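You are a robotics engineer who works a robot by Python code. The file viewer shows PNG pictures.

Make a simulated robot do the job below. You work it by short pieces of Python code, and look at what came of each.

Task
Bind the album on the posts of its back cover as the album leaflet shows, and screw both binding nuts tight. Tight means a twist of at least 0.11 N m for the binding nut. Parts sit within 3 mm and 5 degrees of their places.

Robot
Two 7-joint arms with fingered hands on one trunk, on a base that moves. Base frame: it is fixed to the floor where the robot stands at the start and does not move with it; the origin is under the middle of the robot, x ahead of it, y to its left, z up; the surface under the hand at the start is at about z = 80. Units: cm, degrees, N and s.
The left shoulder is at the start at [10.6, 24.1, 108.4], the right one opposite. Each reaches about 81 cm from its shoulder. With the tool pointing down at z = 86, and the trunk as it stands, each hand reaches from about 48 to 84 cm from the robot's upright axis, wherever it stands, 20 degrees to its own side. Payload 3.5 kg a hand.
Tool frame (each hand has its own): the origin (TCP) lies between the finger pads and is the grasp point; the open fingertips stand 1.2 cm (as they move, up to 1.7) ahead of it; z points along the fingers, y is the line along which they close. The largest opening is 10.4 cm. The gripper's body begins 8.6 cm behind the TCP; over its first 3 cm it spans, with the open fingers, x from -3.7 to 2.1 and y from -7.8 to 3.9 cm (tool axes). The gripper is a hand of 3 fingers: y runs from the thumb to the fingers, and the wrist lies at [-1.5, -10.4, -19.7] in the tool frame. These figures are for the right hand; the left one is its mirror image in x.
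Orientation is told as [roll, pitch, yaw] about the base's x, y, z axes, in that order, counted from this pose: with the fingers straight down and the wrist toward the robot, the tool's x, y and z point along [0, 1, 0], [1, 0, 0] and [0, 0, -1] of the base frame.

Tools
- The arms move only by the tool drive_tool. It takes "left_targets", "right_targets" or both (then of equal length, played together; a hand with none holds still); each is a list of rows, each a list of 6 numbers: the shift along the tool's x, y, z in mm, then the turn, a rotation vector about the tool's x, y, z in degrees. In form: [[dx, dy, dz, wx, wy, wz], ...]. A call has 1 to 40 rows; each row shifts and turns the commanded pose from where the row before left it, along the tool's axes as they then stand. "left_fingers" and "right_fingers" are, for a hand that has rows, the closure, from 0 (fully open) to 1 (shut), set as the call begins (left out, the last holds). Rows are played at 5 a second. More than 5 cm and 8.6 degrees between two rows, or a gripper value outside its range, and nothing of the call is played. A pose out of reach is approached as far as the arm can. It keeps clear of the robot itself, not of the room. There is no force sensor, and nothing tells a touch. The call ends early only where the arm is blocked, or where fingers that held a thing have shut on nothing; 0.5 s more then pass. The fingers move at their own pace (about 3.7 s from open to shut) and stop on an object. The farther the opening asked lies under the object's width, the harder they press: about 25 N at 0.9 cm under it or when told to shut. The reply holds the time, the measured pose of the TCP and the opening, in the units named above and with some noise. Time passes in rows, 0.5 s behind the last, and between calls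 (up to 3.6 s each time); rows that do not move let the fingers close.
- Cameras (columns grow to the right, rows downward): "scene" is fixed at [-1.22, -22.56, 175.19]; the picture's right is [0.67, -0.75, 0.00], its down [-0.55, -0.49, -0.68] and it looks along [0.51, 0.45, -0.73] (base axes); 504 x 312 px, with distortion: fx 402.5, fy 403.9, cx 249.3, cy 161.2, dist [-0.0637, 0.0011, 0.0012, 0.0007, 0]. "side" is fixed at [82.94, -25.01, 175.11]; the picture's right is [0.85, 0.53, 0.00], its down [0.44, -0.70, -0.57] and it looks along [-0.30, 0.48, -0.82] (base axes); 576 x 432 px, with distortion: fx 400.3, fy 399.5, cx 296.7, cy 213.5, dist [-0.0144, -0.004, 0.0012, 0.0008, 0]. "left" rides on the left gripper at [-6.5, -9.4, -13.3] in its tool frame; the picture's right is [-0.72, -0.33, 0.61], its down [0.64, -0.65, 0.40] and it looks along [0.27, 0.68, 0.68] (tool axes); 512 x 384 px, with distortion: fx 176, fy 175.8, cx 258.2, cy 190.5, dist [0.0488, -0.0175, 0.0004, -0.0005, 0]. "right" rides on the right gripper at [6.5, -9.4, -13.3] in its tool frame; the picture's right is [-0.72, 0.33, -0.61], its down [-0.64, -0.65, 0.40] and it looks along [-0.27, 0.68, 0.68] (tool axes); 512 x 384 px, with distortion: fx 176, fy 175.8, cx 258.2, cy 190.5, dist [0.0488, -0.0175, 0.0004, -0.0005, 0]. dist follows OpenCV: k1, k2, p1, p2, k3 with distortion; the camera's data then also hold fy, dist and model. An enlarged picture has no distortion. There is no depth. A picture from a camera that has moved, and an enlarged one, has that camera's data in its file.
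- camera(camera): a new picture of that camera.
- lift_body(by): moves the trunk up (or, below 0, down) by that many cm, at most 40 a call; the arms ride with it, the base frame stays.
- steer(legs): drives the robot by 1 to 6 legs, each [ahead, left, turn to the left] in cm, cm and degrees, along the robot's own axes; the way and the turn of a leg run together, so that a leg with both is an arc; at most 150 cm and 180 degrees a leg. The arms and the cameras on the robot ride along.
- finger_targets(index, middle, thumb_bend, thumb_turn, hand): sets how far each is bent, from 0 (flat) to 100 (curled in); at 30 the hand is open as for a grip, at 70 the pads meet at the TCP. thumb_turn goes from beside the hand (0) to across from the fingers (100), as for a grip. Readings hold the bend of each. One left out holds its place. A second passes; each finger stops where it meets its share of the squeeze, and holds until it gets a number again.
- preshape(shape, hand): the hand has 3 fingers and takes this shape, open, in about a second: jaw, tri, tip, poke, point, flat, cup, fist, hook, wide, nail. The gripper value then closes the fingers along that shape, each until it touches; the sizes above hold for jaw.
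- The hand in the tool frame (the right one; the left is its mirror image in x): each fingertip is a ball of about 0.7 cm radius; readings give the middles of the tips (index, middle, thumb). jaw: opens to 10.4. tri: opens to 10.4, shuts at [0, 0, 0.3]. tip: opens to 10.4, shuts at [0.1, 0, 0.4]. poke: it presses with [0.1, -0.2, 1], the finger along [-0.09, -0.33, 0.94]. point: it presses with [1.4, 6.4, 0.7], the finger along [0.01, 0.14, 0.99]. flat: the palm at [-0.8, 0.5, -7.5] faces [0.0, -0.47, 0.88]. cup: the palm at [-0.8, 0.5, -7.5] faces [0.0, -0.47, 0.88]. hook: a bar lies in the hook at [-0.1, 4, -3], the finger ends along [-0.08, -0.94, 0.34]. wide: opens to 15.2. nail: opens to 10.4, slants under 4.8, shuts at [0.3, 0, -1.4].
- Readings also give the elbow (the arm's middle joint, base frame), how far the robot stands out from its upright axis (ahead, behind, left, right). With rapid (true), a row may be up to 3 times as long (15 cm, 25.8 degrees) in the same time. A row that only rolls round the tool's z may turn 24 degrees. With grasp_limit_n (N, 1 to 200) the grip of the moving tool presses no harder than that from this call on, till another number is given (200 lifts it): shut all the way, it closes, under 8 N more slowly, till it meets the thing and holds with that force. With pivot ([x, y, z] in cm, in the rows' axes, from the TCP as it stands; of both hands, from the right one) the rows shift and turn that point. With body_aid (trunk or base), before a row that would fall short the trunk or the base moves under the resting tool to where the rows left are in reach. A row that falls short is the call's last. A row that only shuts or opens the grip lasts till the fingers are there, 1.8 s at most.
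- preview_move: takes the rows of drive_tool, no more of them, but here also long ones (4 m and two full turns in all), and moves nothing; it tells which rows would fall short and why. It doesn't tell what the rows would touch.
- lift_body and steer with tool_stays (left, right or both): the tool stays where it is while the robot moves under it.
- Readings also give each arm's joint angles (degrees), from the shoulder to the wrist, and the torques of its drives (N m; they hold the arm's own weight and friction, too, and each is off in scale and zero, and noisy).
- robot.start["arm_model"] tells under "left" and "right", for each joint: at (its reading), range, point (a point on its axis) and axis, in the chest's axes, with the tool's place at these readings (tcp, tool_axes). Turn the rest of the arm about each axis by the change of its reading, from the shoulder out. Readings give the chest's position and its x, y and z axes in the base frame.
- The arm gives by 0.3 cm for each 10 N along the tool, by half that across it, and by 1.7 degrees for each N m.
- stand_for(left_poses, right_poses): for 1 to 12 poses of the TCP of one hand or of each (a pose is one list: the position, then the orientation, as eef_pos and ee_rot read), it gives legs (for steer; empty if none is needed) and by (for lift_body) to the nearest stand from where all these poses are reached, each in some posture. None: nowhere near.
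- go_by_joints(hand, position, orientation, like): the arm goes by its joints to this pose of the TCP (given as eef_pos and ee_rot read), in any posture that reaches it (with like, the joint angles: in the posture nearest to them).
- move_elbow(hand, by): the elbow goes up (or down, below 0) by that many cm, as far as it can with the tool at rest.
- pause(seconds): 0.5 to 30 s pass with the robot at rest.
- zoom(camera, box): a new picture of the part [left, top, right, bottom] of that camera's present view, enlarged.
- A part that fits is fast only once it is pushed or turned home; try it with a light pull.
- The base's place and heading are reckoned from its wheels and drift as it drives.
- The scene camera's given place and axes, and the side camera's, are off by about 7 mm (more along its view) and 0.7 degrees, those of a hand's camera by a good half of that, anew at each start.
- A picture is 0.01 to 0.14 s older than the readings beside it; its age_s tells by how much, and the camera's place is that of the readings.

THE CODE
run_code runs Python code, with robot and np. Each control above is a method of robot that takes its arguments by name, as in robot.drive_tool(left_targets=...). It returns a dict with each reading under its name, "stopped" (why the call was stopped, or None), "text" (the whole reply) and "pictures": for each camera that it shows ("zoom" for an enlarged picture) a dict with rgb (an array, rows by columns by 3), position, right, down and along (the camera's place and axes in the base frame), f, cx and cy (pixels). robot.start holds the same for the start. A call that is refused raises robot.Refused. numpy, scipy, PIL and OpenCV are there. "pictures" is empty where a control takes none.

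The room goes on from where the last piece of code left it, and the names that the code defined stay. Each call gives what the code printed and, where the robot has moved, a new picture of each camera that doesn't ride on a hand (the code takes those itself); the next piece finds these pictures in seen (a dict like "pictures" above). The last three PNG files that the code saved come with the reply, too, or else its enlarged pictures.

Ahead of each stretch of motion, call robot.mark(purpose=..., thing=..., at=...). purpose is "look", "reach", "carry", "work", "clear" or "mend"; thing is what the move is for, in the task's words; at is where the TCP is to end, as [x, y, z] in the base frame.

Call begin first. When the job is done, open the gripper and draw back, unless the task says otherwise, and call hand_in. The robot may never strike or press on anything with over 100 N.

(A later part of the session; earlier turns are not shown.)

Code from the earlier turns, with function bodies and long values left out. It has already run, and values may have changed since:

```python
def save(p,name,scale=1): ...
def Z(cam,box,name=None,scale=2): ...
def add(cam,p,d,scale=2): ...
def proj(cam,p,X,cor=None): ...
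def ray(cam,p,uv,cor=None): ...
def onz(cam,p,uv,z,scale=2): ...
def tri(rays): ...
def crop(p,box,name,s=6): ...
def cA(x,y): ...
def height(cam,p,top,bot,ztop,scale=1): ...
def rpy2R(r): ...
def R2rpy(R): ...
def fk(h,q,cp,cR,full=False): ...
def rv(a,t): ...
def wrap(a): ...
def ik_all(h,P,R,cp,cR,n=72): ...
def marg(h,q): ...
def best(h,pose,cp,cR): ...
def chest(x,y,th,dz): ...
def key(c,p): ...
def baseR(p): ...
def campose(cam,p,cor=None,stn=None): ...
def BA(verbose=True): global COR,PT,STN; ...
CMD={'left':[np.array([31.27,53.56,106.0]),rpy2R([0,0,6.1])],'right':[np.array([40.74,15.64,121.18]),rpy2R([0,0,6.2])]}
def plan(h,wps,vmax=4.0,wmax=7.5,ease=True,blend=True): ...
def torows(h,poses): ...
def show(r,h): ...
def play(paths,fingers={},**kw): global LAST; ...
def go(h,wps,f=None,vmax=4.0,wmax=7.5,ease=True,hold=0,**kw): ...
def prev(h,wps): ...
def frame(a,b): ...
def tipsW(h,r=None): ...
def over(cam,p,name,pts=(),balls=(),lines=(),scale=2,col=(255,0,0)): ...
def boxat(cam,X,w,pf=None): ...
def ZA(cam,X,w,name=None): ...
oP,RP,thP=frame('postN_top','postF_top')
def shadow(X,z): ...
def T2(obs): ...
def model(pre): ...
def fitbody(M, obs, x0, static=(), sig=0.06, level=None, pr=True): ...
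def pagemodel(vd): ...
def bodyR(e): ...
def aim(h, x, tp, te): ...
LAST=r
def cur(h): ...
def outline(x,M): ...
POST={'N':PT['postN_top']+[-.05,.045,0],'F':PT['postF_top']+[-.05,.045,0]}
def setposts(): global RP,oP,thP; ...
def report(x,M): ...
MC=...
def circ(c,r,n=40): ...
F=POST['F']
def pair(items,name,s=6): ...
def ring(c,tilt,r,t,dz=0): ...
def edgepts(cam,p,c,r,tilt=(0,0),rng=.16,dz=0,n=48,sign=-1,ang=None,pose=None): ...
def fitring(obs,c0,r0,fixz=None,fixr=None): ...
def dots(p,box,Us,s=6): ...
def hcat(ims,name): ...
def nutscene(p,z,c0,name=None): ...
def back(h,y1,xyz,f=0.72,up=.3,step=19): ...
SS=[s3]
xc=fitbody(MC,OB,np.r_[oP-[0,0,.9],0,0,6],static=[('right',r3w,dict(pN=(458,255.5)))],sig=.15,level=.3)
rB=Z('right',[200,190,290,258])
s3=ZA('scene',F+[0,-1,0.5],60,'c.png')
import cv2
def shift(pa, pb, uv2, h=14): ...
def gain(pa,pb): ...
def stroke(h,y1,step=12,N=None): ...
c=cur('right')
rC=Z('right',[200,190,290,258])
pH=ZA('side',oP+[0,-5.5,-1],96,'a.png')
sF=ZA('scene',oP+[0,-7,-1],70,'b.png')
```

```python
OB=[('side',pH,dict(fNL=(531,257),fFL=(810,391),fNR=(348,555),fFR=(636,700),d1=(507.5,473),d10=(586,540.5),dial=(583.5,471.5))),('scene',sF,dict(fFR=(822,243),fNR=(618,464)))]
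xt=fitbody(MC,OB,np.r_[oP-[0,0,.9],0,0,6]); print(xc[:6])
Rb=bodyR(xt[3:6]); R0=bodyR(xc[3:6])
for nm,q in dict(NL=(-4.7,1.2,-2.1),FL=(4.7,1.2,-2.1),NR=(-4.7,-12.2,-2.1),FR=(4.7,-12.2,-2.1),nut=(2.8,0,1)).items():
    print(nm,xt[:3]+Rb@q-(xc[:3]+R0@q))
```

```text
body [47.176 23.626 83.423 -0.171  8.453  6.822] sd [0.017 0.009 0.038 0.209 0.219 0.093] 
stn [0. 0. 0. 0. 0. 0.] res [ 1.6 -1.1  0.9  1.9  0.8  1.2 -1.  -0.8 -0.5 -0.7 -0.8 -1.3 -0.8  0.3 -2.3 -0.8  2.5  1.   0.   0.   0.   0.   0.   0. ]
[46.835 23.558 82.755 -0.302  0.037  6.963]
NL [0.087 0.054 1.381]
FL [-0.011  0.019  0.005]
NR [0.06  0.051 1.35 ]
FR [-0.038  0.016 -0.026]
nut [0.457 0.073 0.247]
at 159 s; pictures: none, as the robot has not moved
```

```python
c=cur('right')
robot.mark(purpose='mend',thing='album',at=[49.55,23.88,84.15])
play({'right':[c+np.array([-.33,-.05,-.03,0,0,0])*t for t in (.3,.65,1)]},{'right':1.0},grasp_limit_n=8)
pH=ZA('side',oP+[0,-5.5,-1],96,'a.png'); sF=ZA('scene',oP+[0,-7,-1],70,'b.png'); rC=Z('right',[200,190,290,258],'c.png')
```

```text
Traceback (most recent call last):
  File "code115", line 3, in <module>
    play({'right':[c+np.array([-.33,-.05,-.03,0,0,0])*t for t in (.3,.65,1)]},{'right':1.0},grasp_limit_n=8)
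    ~~~~^^^^^^^^^^^^^^^^^^^^^^^^^^^^^^^^^^^^^^^^^^^^^^^^^^^^^^^^^^^^^^^^^^^^^^^^^^^^^^^^^^^^^^^^^^^^^^^^^^^^
  File "code19", line 93, in play
    r=robot.drive_tool(**a,**kw); LAST=r
Refused: row 1 steps farther than a row can; nothing moved
at 159 s; pictures: scene, side
```

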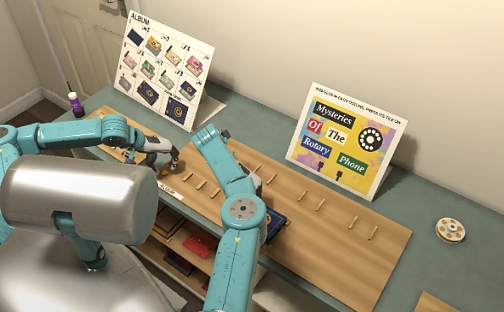

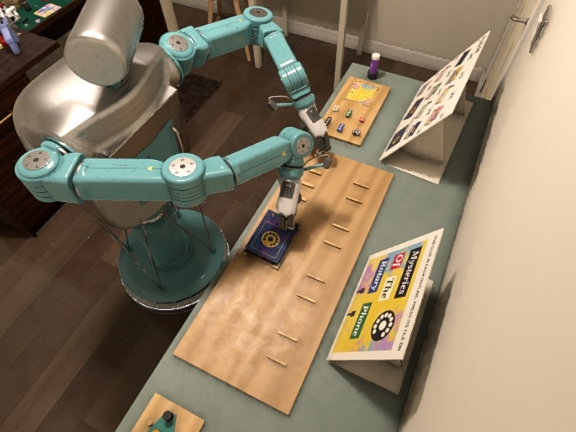

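```python
R0=np.array([[0.,1,0],[1,0,0],[0,0,-1]])
assert np.allclose(rpy2R([0,0,-75]),CMD['right'][1],atol=1e-6)
c=cur('right'); print(c,cur('left'))
play({'right':[c+np.array([-.33,-.05,-.03,0,0,0])*t for t in (.3,.65,1)]},{'right':1.0},grasp_limit_n=8)
pH=ZA('side',oP+[0,-5.5,-1],96,'a.png'); sF=ZA('scene',oP+[0,-7,-1],70,'b.png'); rC=Z('right',[200,190,290,258],'c.png')
```

```text
[ 49.9   23.92  84.17   0.     0.   -75.  ] [ 41.586  50.953  84.3     0.      0.    -15.   ]
right pos [49.56, 23.84, 84.13] rot [0.0, -0.1, -75.0] err [-0.01 -0.03 -0.01] gap 0.78 
 tips [[0.88, 1.13, 0.43], [-0.88, 0.93, 0.38], [0.05, -1.48, 0.36]] bend [65.0, 68.0, 65.0, 100.0] 
 q [100.1, -19.0, -95.0, 43.4, 67.3, -114.3, 139.7] tau [15.8, -0.6, 3.83, 0.17, -0.4, -0.36, -0.11] chest [1.94, 17.05, 109.05] stopped None t 159.7
at 160 s; pictures: scene, side, a.png, b.png, c.png
```

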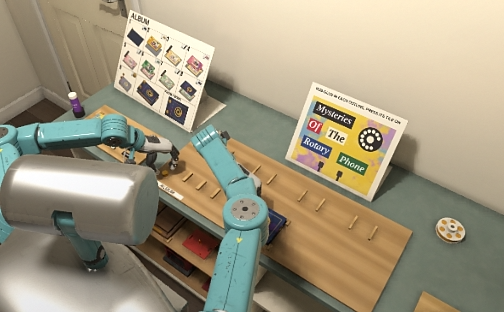

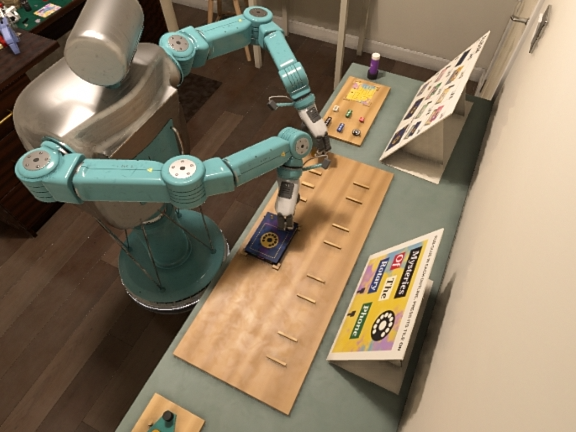

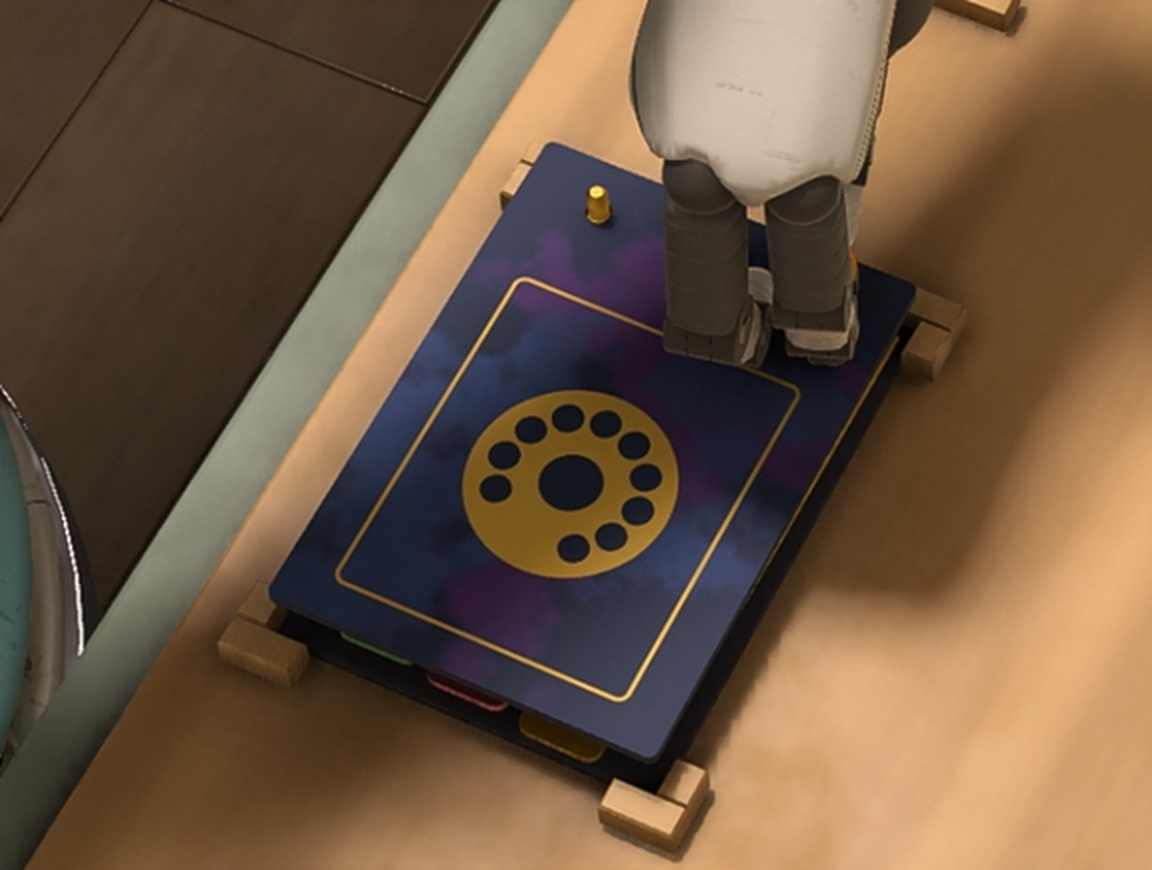

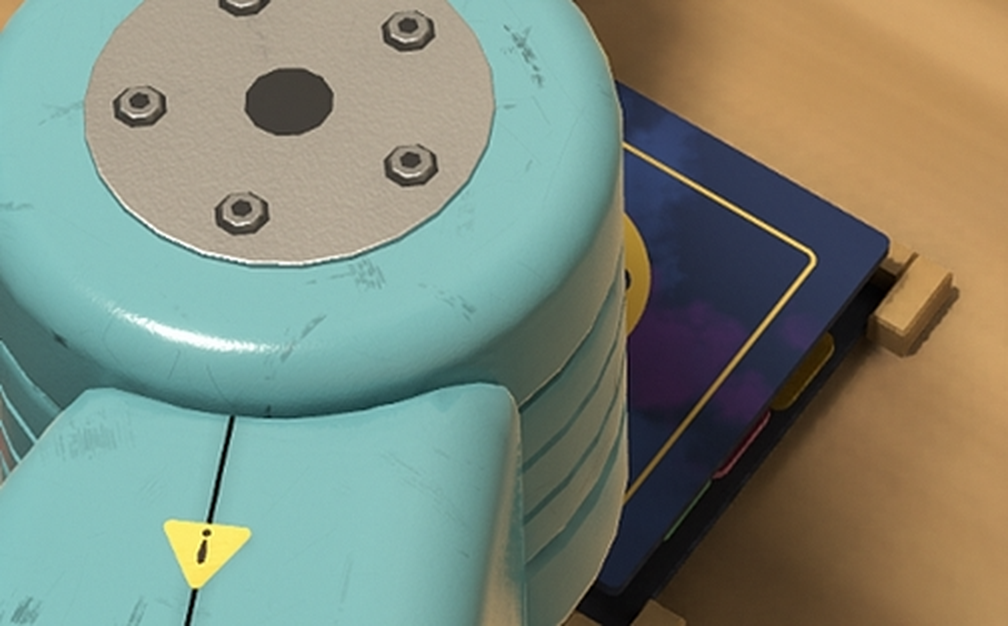

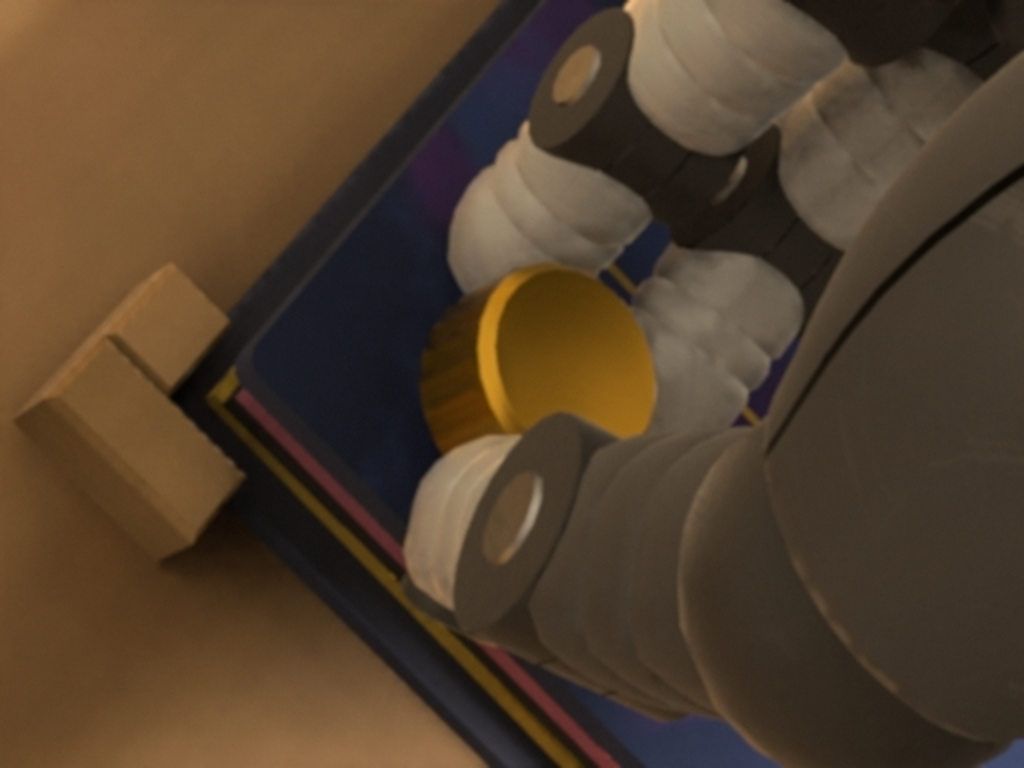

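```python
robot.mark(purpose='work',thing='binding nut',at=[49.7,23.85,84.2])
c=cur('right')
def back(h,y1,xyz,f=0.72,up=.3,step=19,mid=None):
    c=cur(h); c[3:5]=0; y0=c[5]; P=[cur(h)]
    a=c.copy(); a[2]+=up; a[5]=y0+8
    if mid is not None: a[:2]=mid
    P.append(a.copy())
    n=int(np.ceil((y1-y0-19)/step))
    for i in range(1,n+1): a[5]=y0+8+(y1-y0-19)*i/n; P.append(a.copy())
    P.append(np.r_[(a[:3]+2*np.array(xyz))/3,0,0,y1-3]); P.append(np.r_[xyz,0,0,y1])
    return play({h:P},{h:f})
back('right',115,[49.88,23.88,84.25],mid=(49.8,23.88))
r3=Z('right',[200,190,290,258],'b.png'); s3=ZA('scene',F+[0,-1,0.5],60,'c.png'); SS.append(s3)
gain(SS[-2],SS[-1])
```

```text
right pos [49.75, 23.91, 84.4] rot [-0.1, -0.3, 115.4] err [-0.13  0.03  0.15] gap 2.72 
 tips [[0.87, 2.15, 0.4], [-0.96, 2.2, 0.38], [-0.01, -2.35, 0.28]] bend [59.0, 59.0, 60.0, 100.0] 
 q [96.3, 9.5, -84.4, 57.1, 115.2, -73.0, -67.2] tau [17.14, -0.29, 5.07, 1.08, 0.45, 0.36, -0.09] chest [2.08, 17.1, 108.8] stopped None t 163.9
nut (array([0.202, 1.569]), 0.987063467502594) postN (array([-0.146,  0.401]), 0.9974340200424194) dz -0.032608397096894975
at 164 s; pictures: scene, side, b.png, c.png
```

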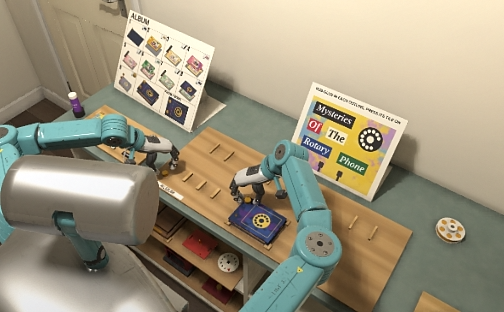

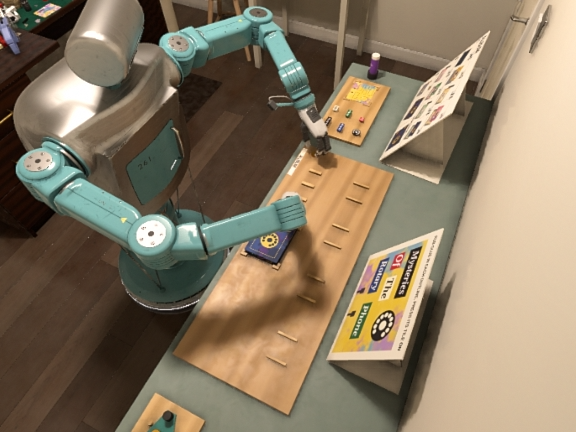

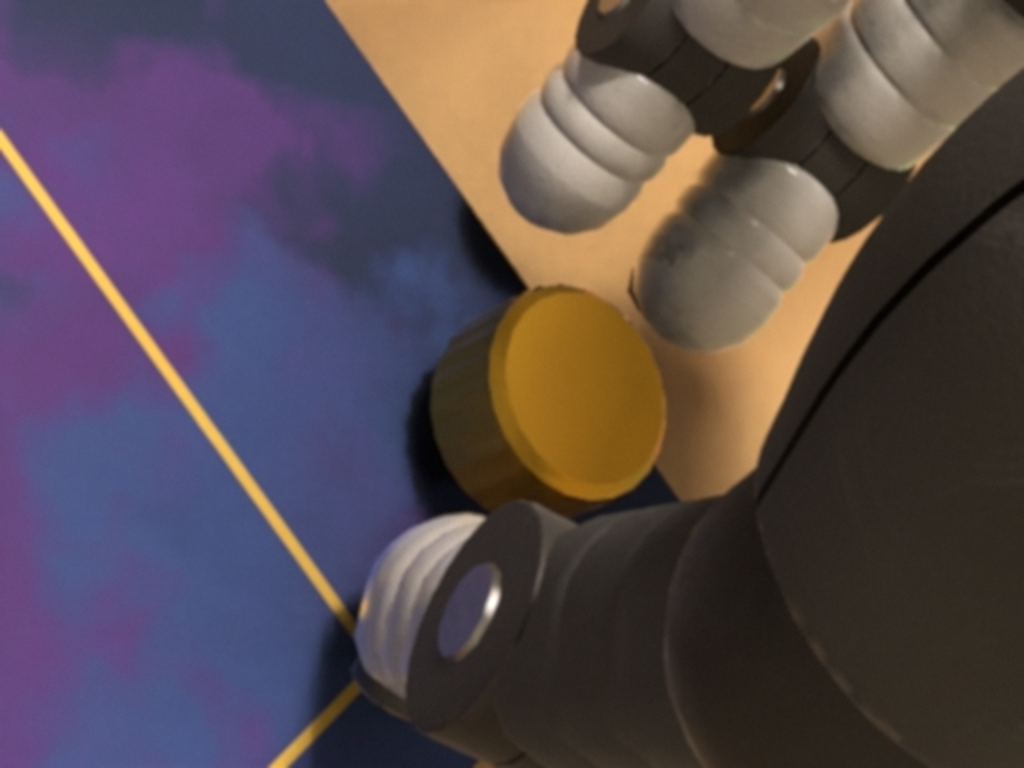

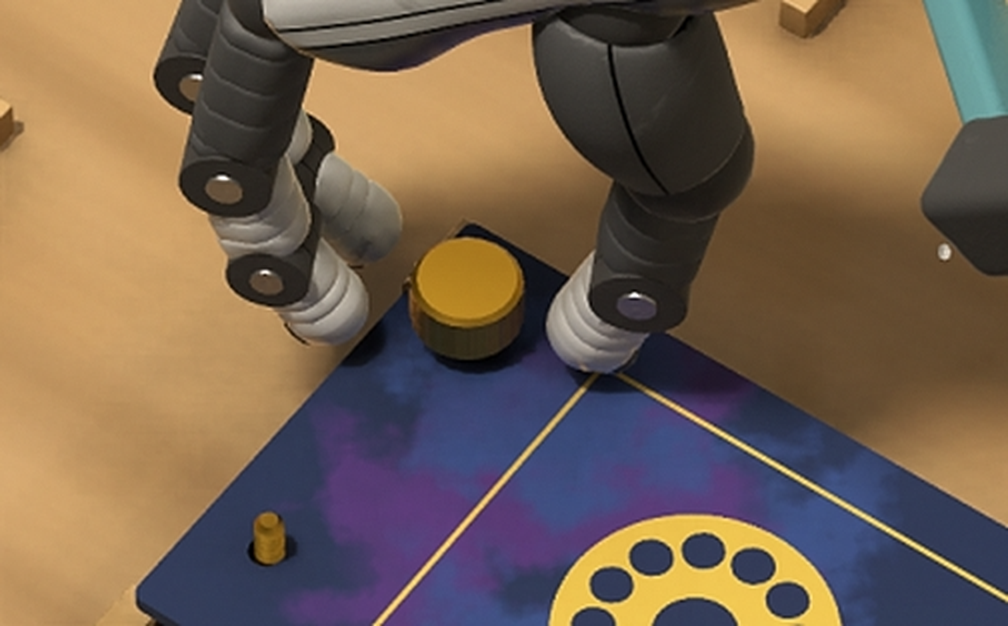

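```python
def stroke(h,y1,xyz,N=12,w=8.4):
    c=cur(h); P=np.vstack([c,plan(h,[np.r_[xyz,0,0,c[5]-18],np.r_[xyz,0,0,y1]],wmax=w)])
    return play({h:P},{h:1.0},grasp_limit_n=N)
stroke('right',-70,[49.7,23.84,84.1])
rC=Z('right',[200,190,290,258],'a.png'); pH=ZA('side',oP+[0,-5.5,-1],96,'b.png')
```

```text
right pos [49.58, 23.83, 84.22] rot [0.0, 0.3, -70.2] err [-0.12 -0.01  0.12] gap 1.07 
 tips [[0.83, 1.12, 0.34], [-0.91, 1.12, 0.29], [-0.02, -1.34, 0.33]] bend [68.0, 68.0, 66.0, 100.0] 
 q [98.7, -16.3, -91.9, 49.0, 62.5, -114.8, 137.3] tau [14.37, 0.41, 3.21, 0.16, -0.22, -1.27, -0.2] chest [2.07, 17.09, 109.0] stopped None t 170.2
at 170 s; pictures: scene, side, a.png, b.png
```

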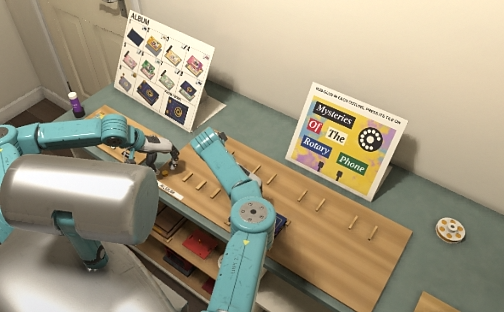

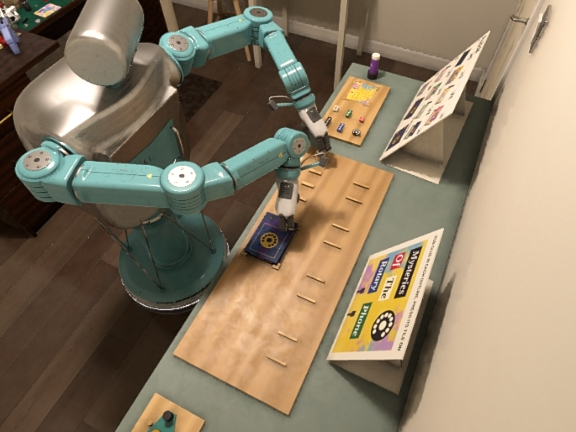

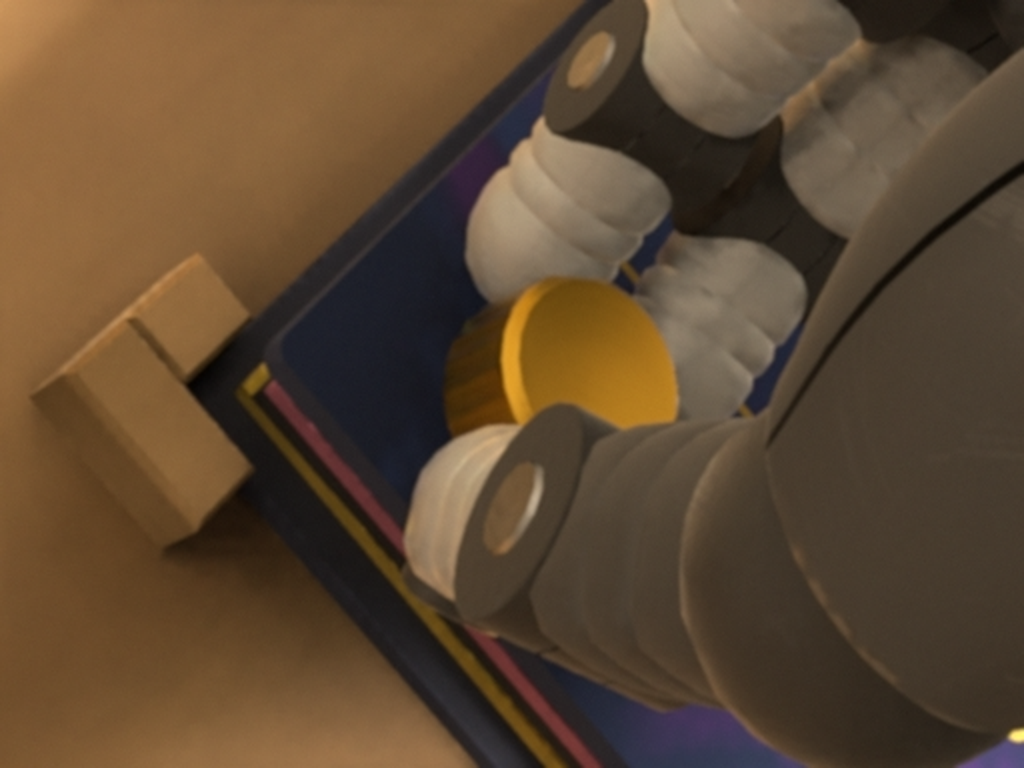

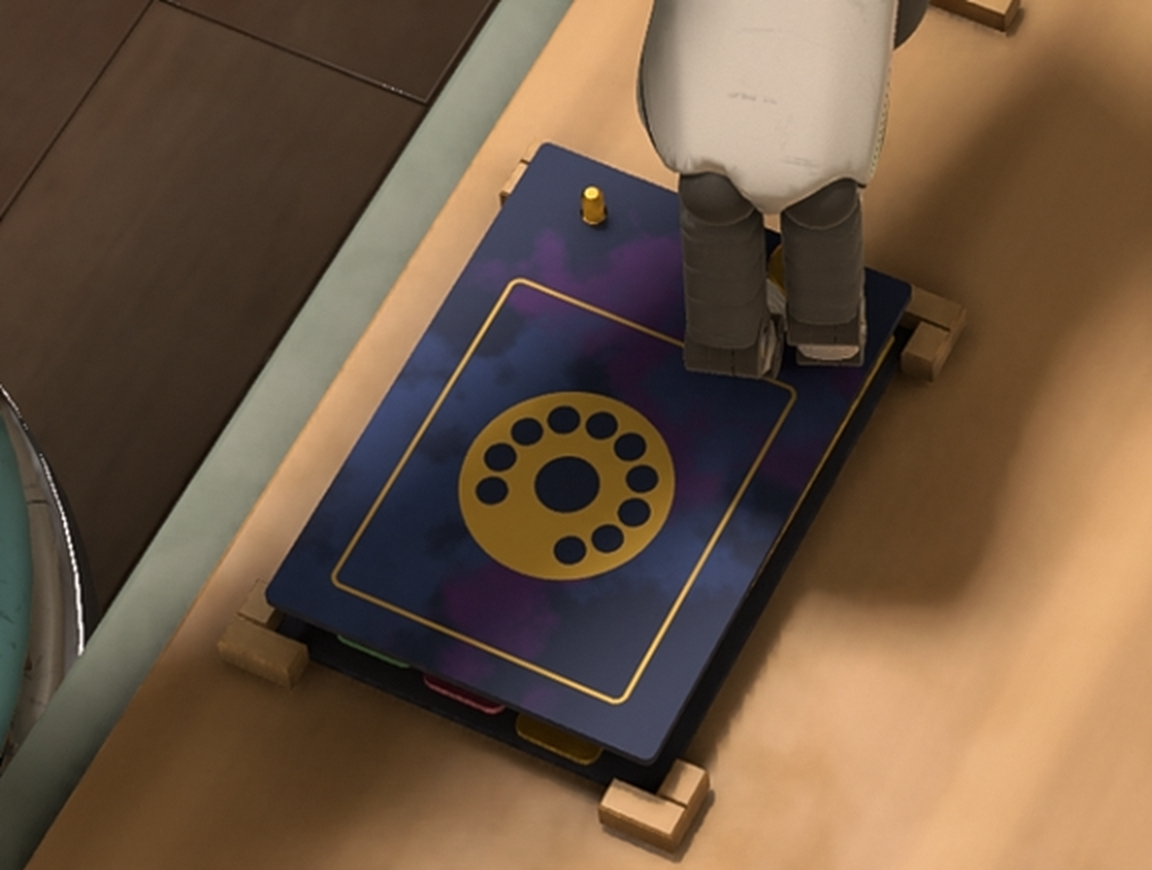

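```python
back('right',115,[49.78,23.82,84.2],mid=(49.72,23.84))
r3=Z('right',[200,190,290,258],'b.png'); s3=ZA('scene',F+[0,-1,0.5],60,'c.png'); SS.append(s3)
gain(SS[-2],SS[-1]); gain(SS[0],SS[-1])
```

```text
right pos [49.79, 23.77, 84.47] rot [0.0, -0.5, 115.0] err [ 0.01 -0.05  0.27] gap 2.97 
 tips [[0.8, 2.2, 0.43], [-0.95, 2.09, 0.38], [0.01, -2.23, 0.26]] bend [59.0, 59.0, 59.0, 100.0] 
 q [95.5, 9.8, -83.0, 57.3, 114.3, -73.5, -66.9] tau [17.32, -1.11, 5.06, 1.36, 0.46, 0.38, -0.06] chest [2.05, 17.05, 108.96] stopped None t 174.2
nut (array([0.725, 6.594]), 0.9940453171730042) postN (array([1.609, 6.048]), 0.9930133819580078) dz -0.015258122048231479
nut (array([1.284, 9.801]), 0.9810578227043152) postN (array([1.531, 6.377]), 0.9931270480155945) dz -0.09563580821346306
at 174 s; pictures: scene, side, b.png, c.png
```

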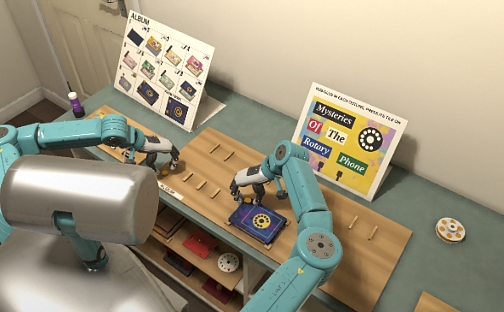

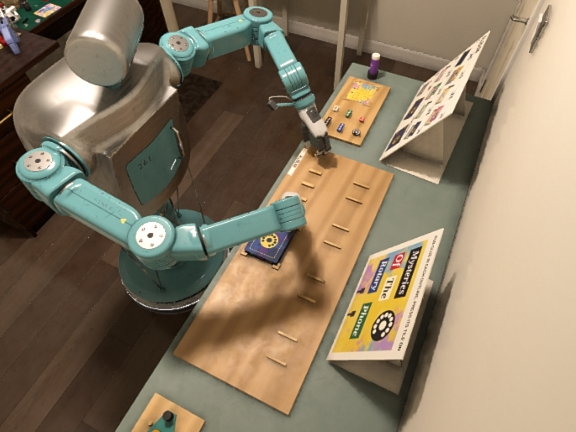

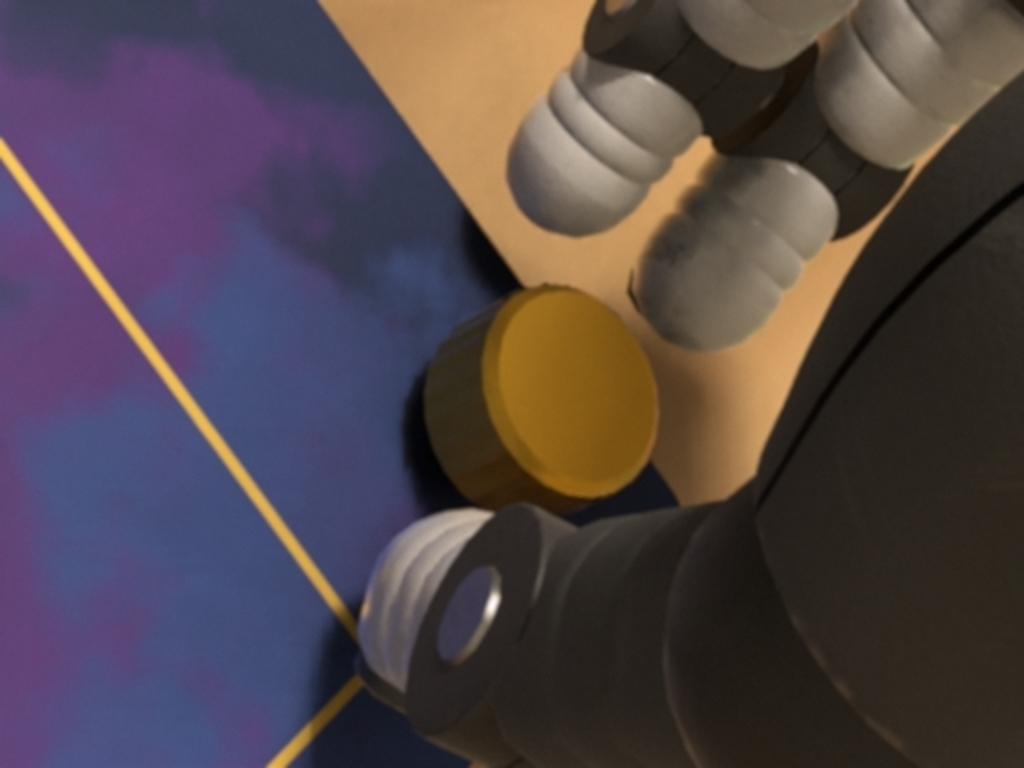

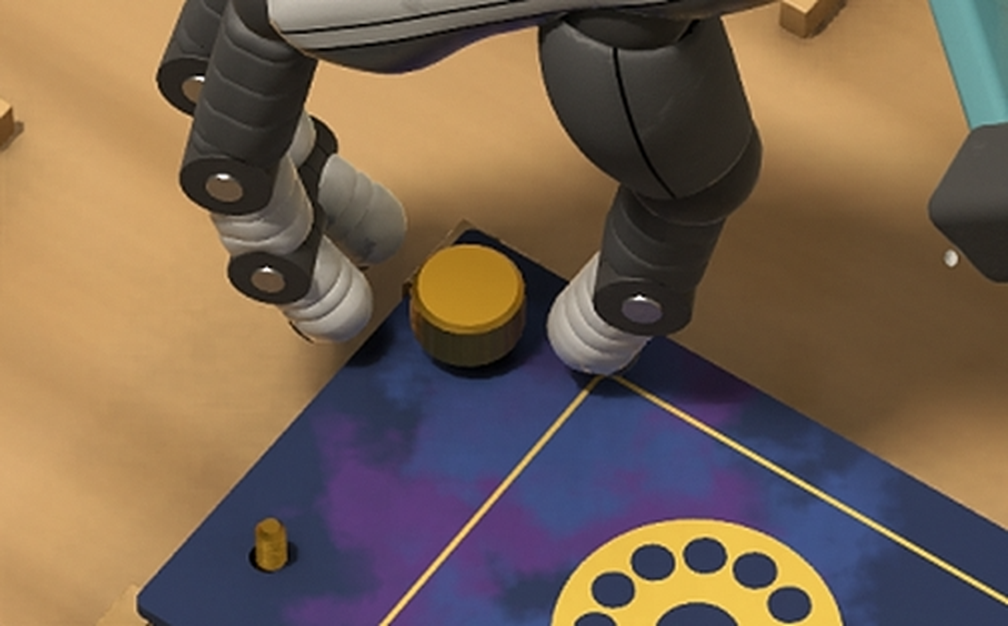

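```python
def gain(pa,pb,ua=(467,280),ub=(269,531),Xa=None,Xb=None,cam='scene',ha=30,hb=11):
    Xa=F+[0,0,.5] if Xa is None else Xa; Xb=POST['N']-[0,0,.3] if Xb is None else Xb
    a=shift(pa,pb,ua,ha); b=shift(pa,pb,ub,hb); E=bodyR([0,0,thP])
    J=lambda X:np.array([(proj(cam,pa,X+.1*e)-proj(cam,pa,X))*20 for e in E.T]).T
    Ja,Jb=J(Xa),J(Xb); t=np.linalg.solve(Jb[:,:2],b[0]); s=np.linalg.solve(Ja[:,1:],a[0]-Ja[:,0]*t[0])
    print('album shift',t,'twist',np.degrees((s[0]-t[1])/((Xa-Xb)@E[:,0])).round(2),'dz',s[1].round(3),'match',round(a[1],3),round(b[1],3))
for i in range(1,len(SS)): gain(SS[i-1],SS[i])
stroke('right',-64,[49.7,23.84,84.1])
rC=Z('right',[200,190,290,258],'a.png'); pH=ZA('side',oP+[0,-5.5,-1],96,'b.png')
```

```text
album shift [0.003 0.001] twist -0.05 dz -0.034 match 0.995 0.999
album shift [-0.008 -0.003] twist -0.07 dz -0.027 match 0.988 0.997
album shift [-0.082 -0.095] twist 0.21 dz -0.04 match 0.994 0.992
right pos [49.72, 23.9, 84.13] rot [0.1, -0.1, -63.8] err [0.02 0.06 0.03] gap 1.3 
 tips [[0.85, 1.14, 0.29], [-0.86, 1.0, 0.23], [0.0, -1.44, 0.26]] bend [67.0, 68.0, 64.0, 100.0] 
 q [99.7, -14.1, -94.1, 54.6, 63.2, -112.6, 134.9] tau [15.5, -1.3, 4.07, 0.1, -0.58, -0.42, -0.08] chest [2.05, 17.07, 108.99] stopped None t 180.6
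at 181 s; pictures: scene, side, a.png, b.png
```

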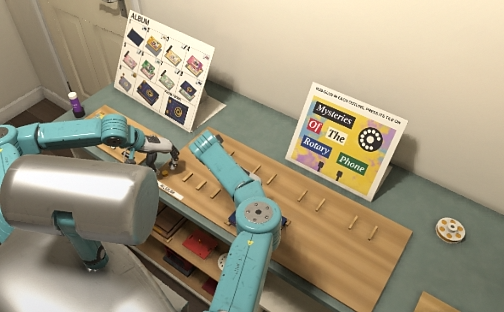

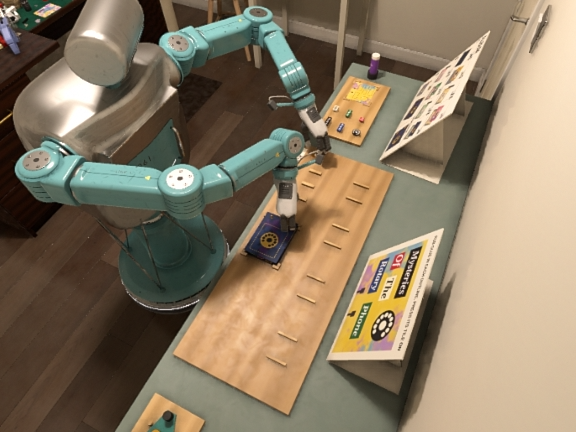

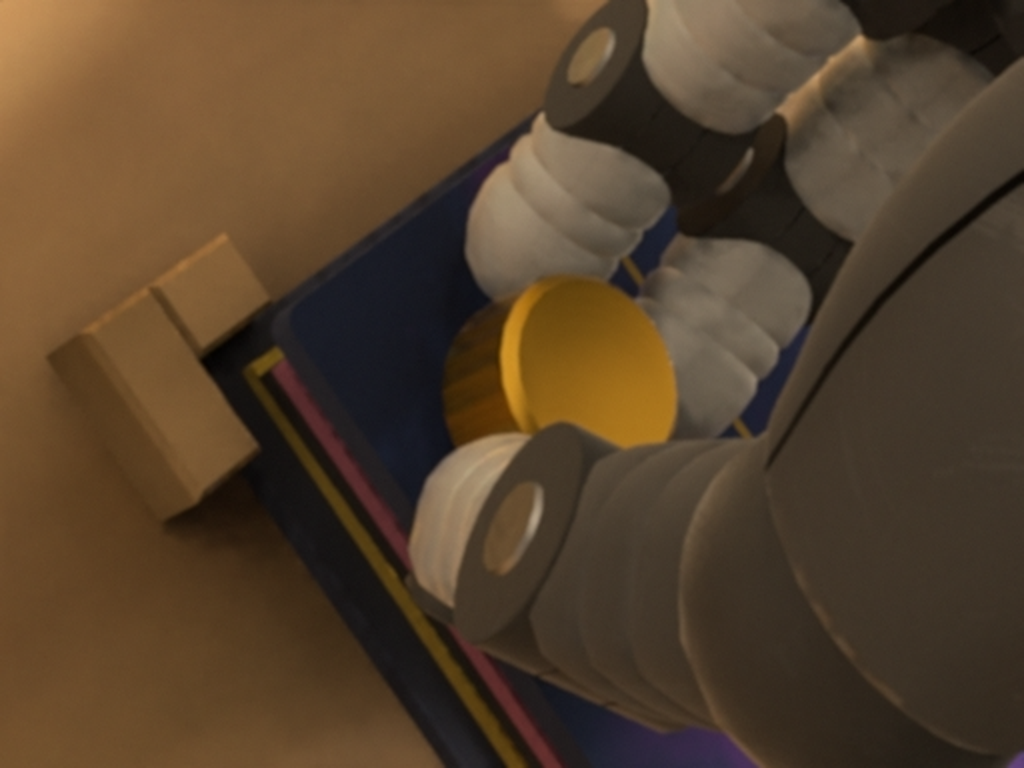

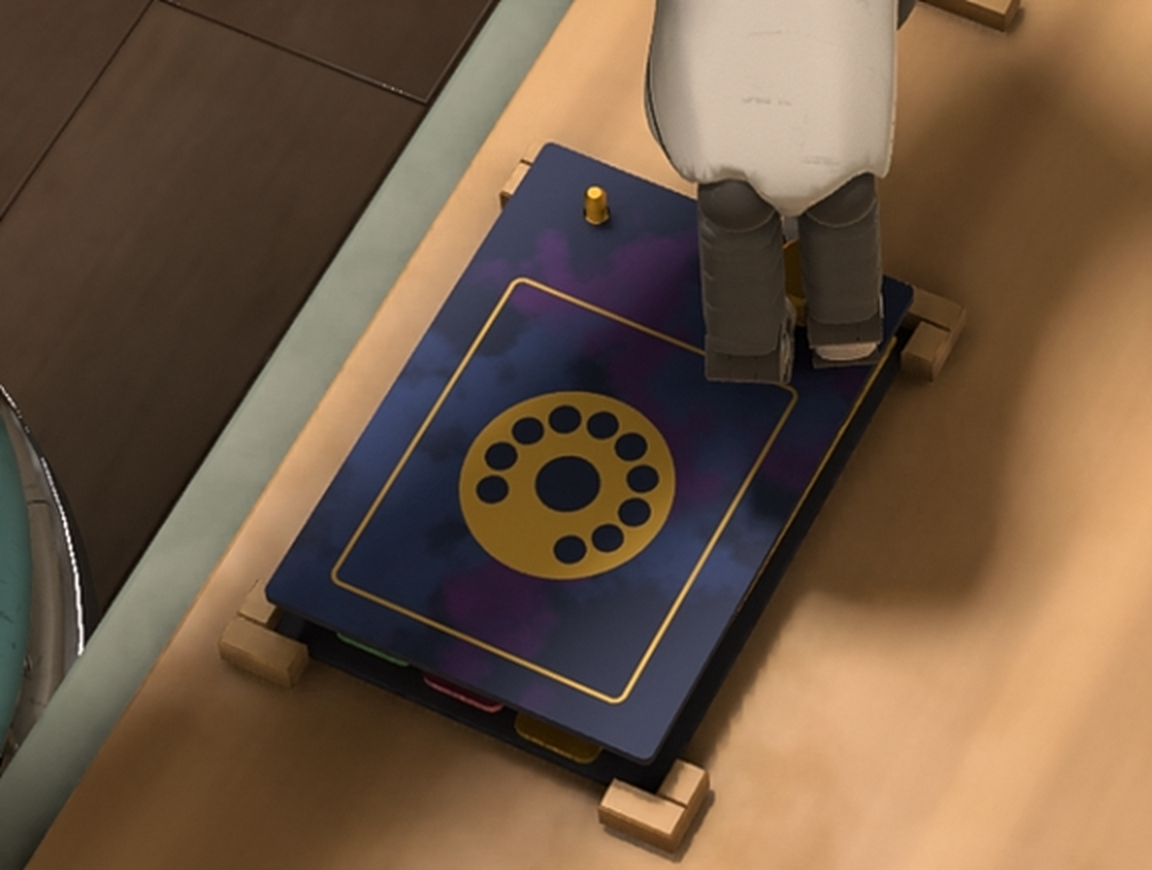

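```python
back('right',115,[49.75,23.85,84.12],mid=(49.72,23.84),up=.25)
r3=Z('right',[200,190,290,258]); s3=ZA('scene',F+[0,-1,0.5],60); SS.append(s3)
gain(SS[-2],SS[-1]); gain(SS[0],SS[-1])
pair([(s,[190,105,280,205]) for s in SS],'a.png',3)
```

```text
right pos [49.71, 23.9, 84.27] rot [0.0, -0.2, 115.0] err [-0.04  0.05  0.15] gap 3.01 
 tips [[0.91, 2.12, 0.42], [-0.73, 2.23, 0.38], [-0.05, -2.35, 0.29]] bend [59.0, 59.0, 59.0, 100.0] 
 q [95.6, 9.6, -83.2, 57.3, 113.8, -73.4, -66.6] tau [17.24, -0.77, 5.19, 1.15, 0.47, 0.34, -0.08] chest [2.09, 16.92, 108.86] stopped None t 184.5
album shift [0.074 0.046] twist -0.49 dz -0.038 match 0.996 0.996
album shift [-0.014 -0.052] twist -0.39 dz -0.154 match 0.978 0.995
at 185 s; pictures: scene, side, a.png
```

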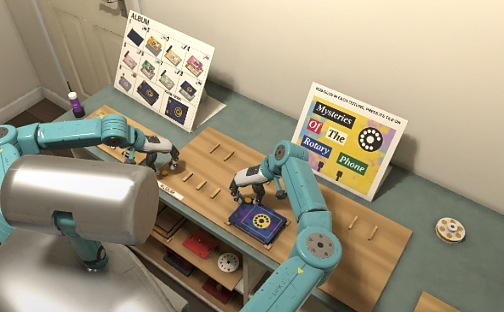

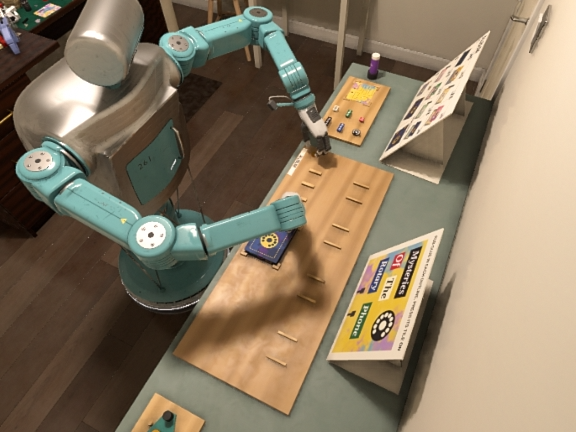

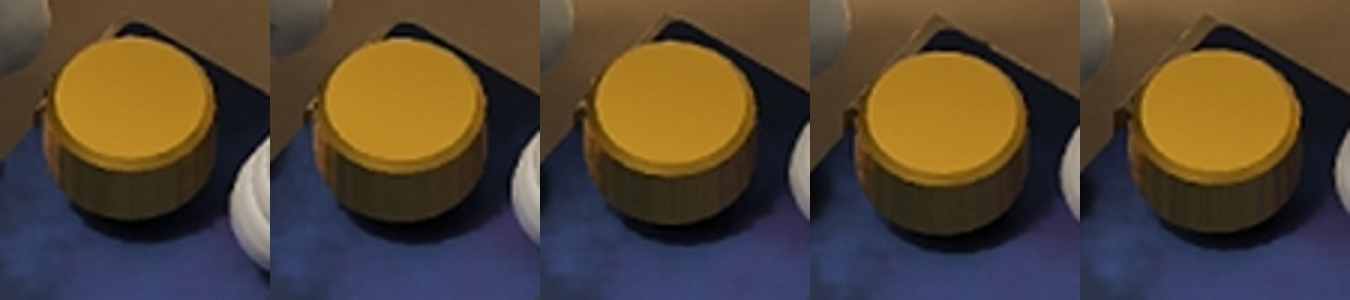

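```python
stroke('right',-64,[49.69,23.83,84.05])
rC=Z('right',[200,190,290,258],'a.png'); pH=ZA('side',oP+[0,-5.5,-1],96,'b.png')
```

```text
right pos [49.79, 23.8, 84.24] rot [0.2, 0.2, -63.9] err [ 0.1  -0.03  0.19] gap 1.11 
 tips [[0.97, 1.09, 0.35], [-0.95, 1.06, 0.31], [-0.06, -1.38, 0.19]] bend [67.0, 68.0, 65.0, 100.0] 
 q [99.6, -13.8, -93.7, 55.1, 63.0, -112.8, 135.0] tau [15.17, -0.81, 4.31, 0.06, -0.45, -0.56, -0.09] chest [2.09, 16.93, 108.91] stopped None t 190.7
at 191 s; pictures: scene, side, a.png, b.png
```

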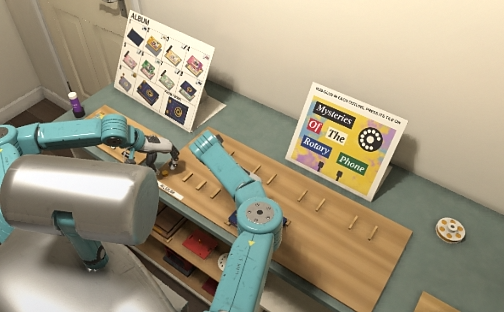

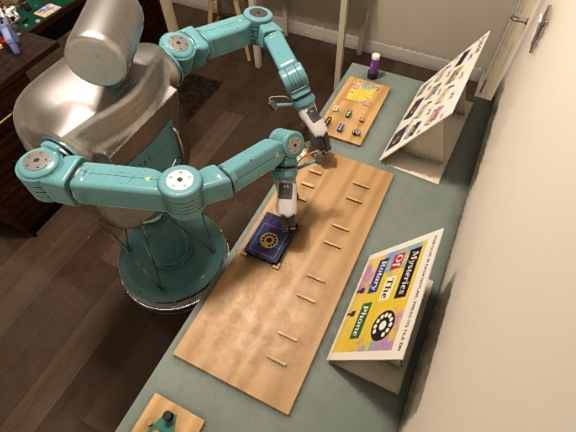

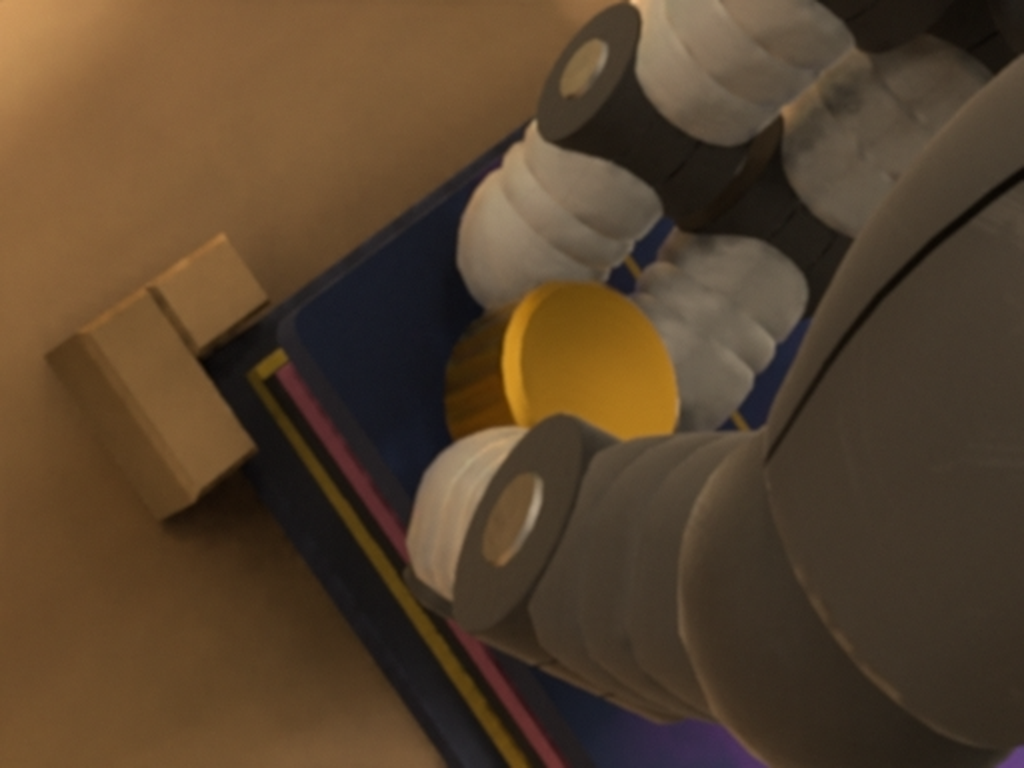

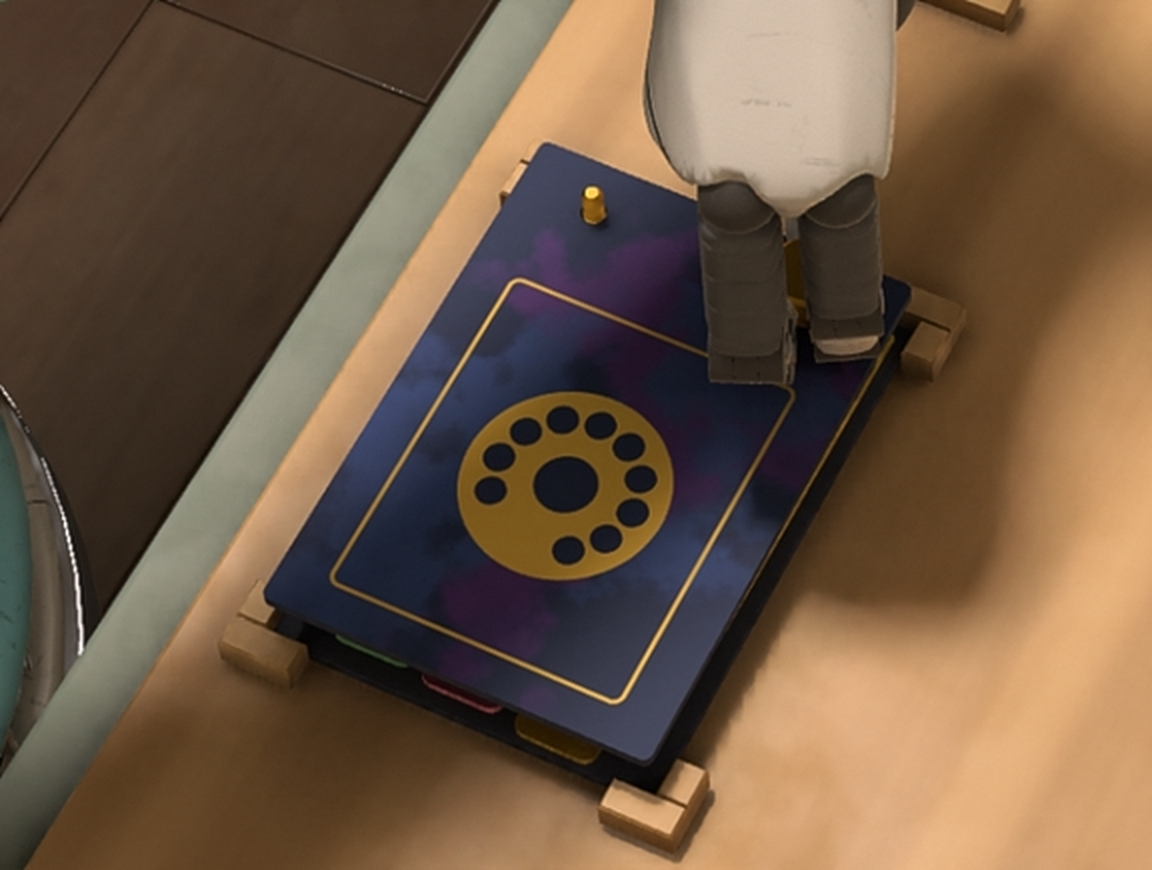

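```python
back('right',115,[49.72,23.83,84.1],mid=(49.72,23.84),up=.25)
r3=Z('right',[200,190,290,258],'b.png'); s3=ZA('scene',F+[0,-1,0.5],60); SS.append(s3)
gain(SS[-2],SS[-1]); gain(SS[0],SS[-1])
pair([(s,[190,105,280,205]) for s in SS[-4:]],'a.png',4)
```

```text
right pos [49.61, 23.88, 84.37] rot [0.3, -0.4, 115.2] err [-0.11  0.05  0.27] gap 2.91 
 tips [[0.86, 2.0, 0.41], [-0.97, 2.18, 0.43], [-0.06, -2.29, 0.26]] bend [59.0, 59.0, 59.0, 100.0] 
 q [95.5, 9.6, -83.2, 56.9, 114.3, -73.7, -67.1] tau [17.3, -0.72, 5.0, 1.38, 0.46, 0.37, -0.06] chest [2.09, 16.91, 108.88] stopped None t 194.7
album shift [-0.081 -0.049] twist 0.37 dz -0.032 match 0.996 0.994
album shift [-0.096 -0.101] twist -0.04 dz -0.191 match 0.976 0.992
at 195 s; pictures: scene, side, b.png, a.png
```

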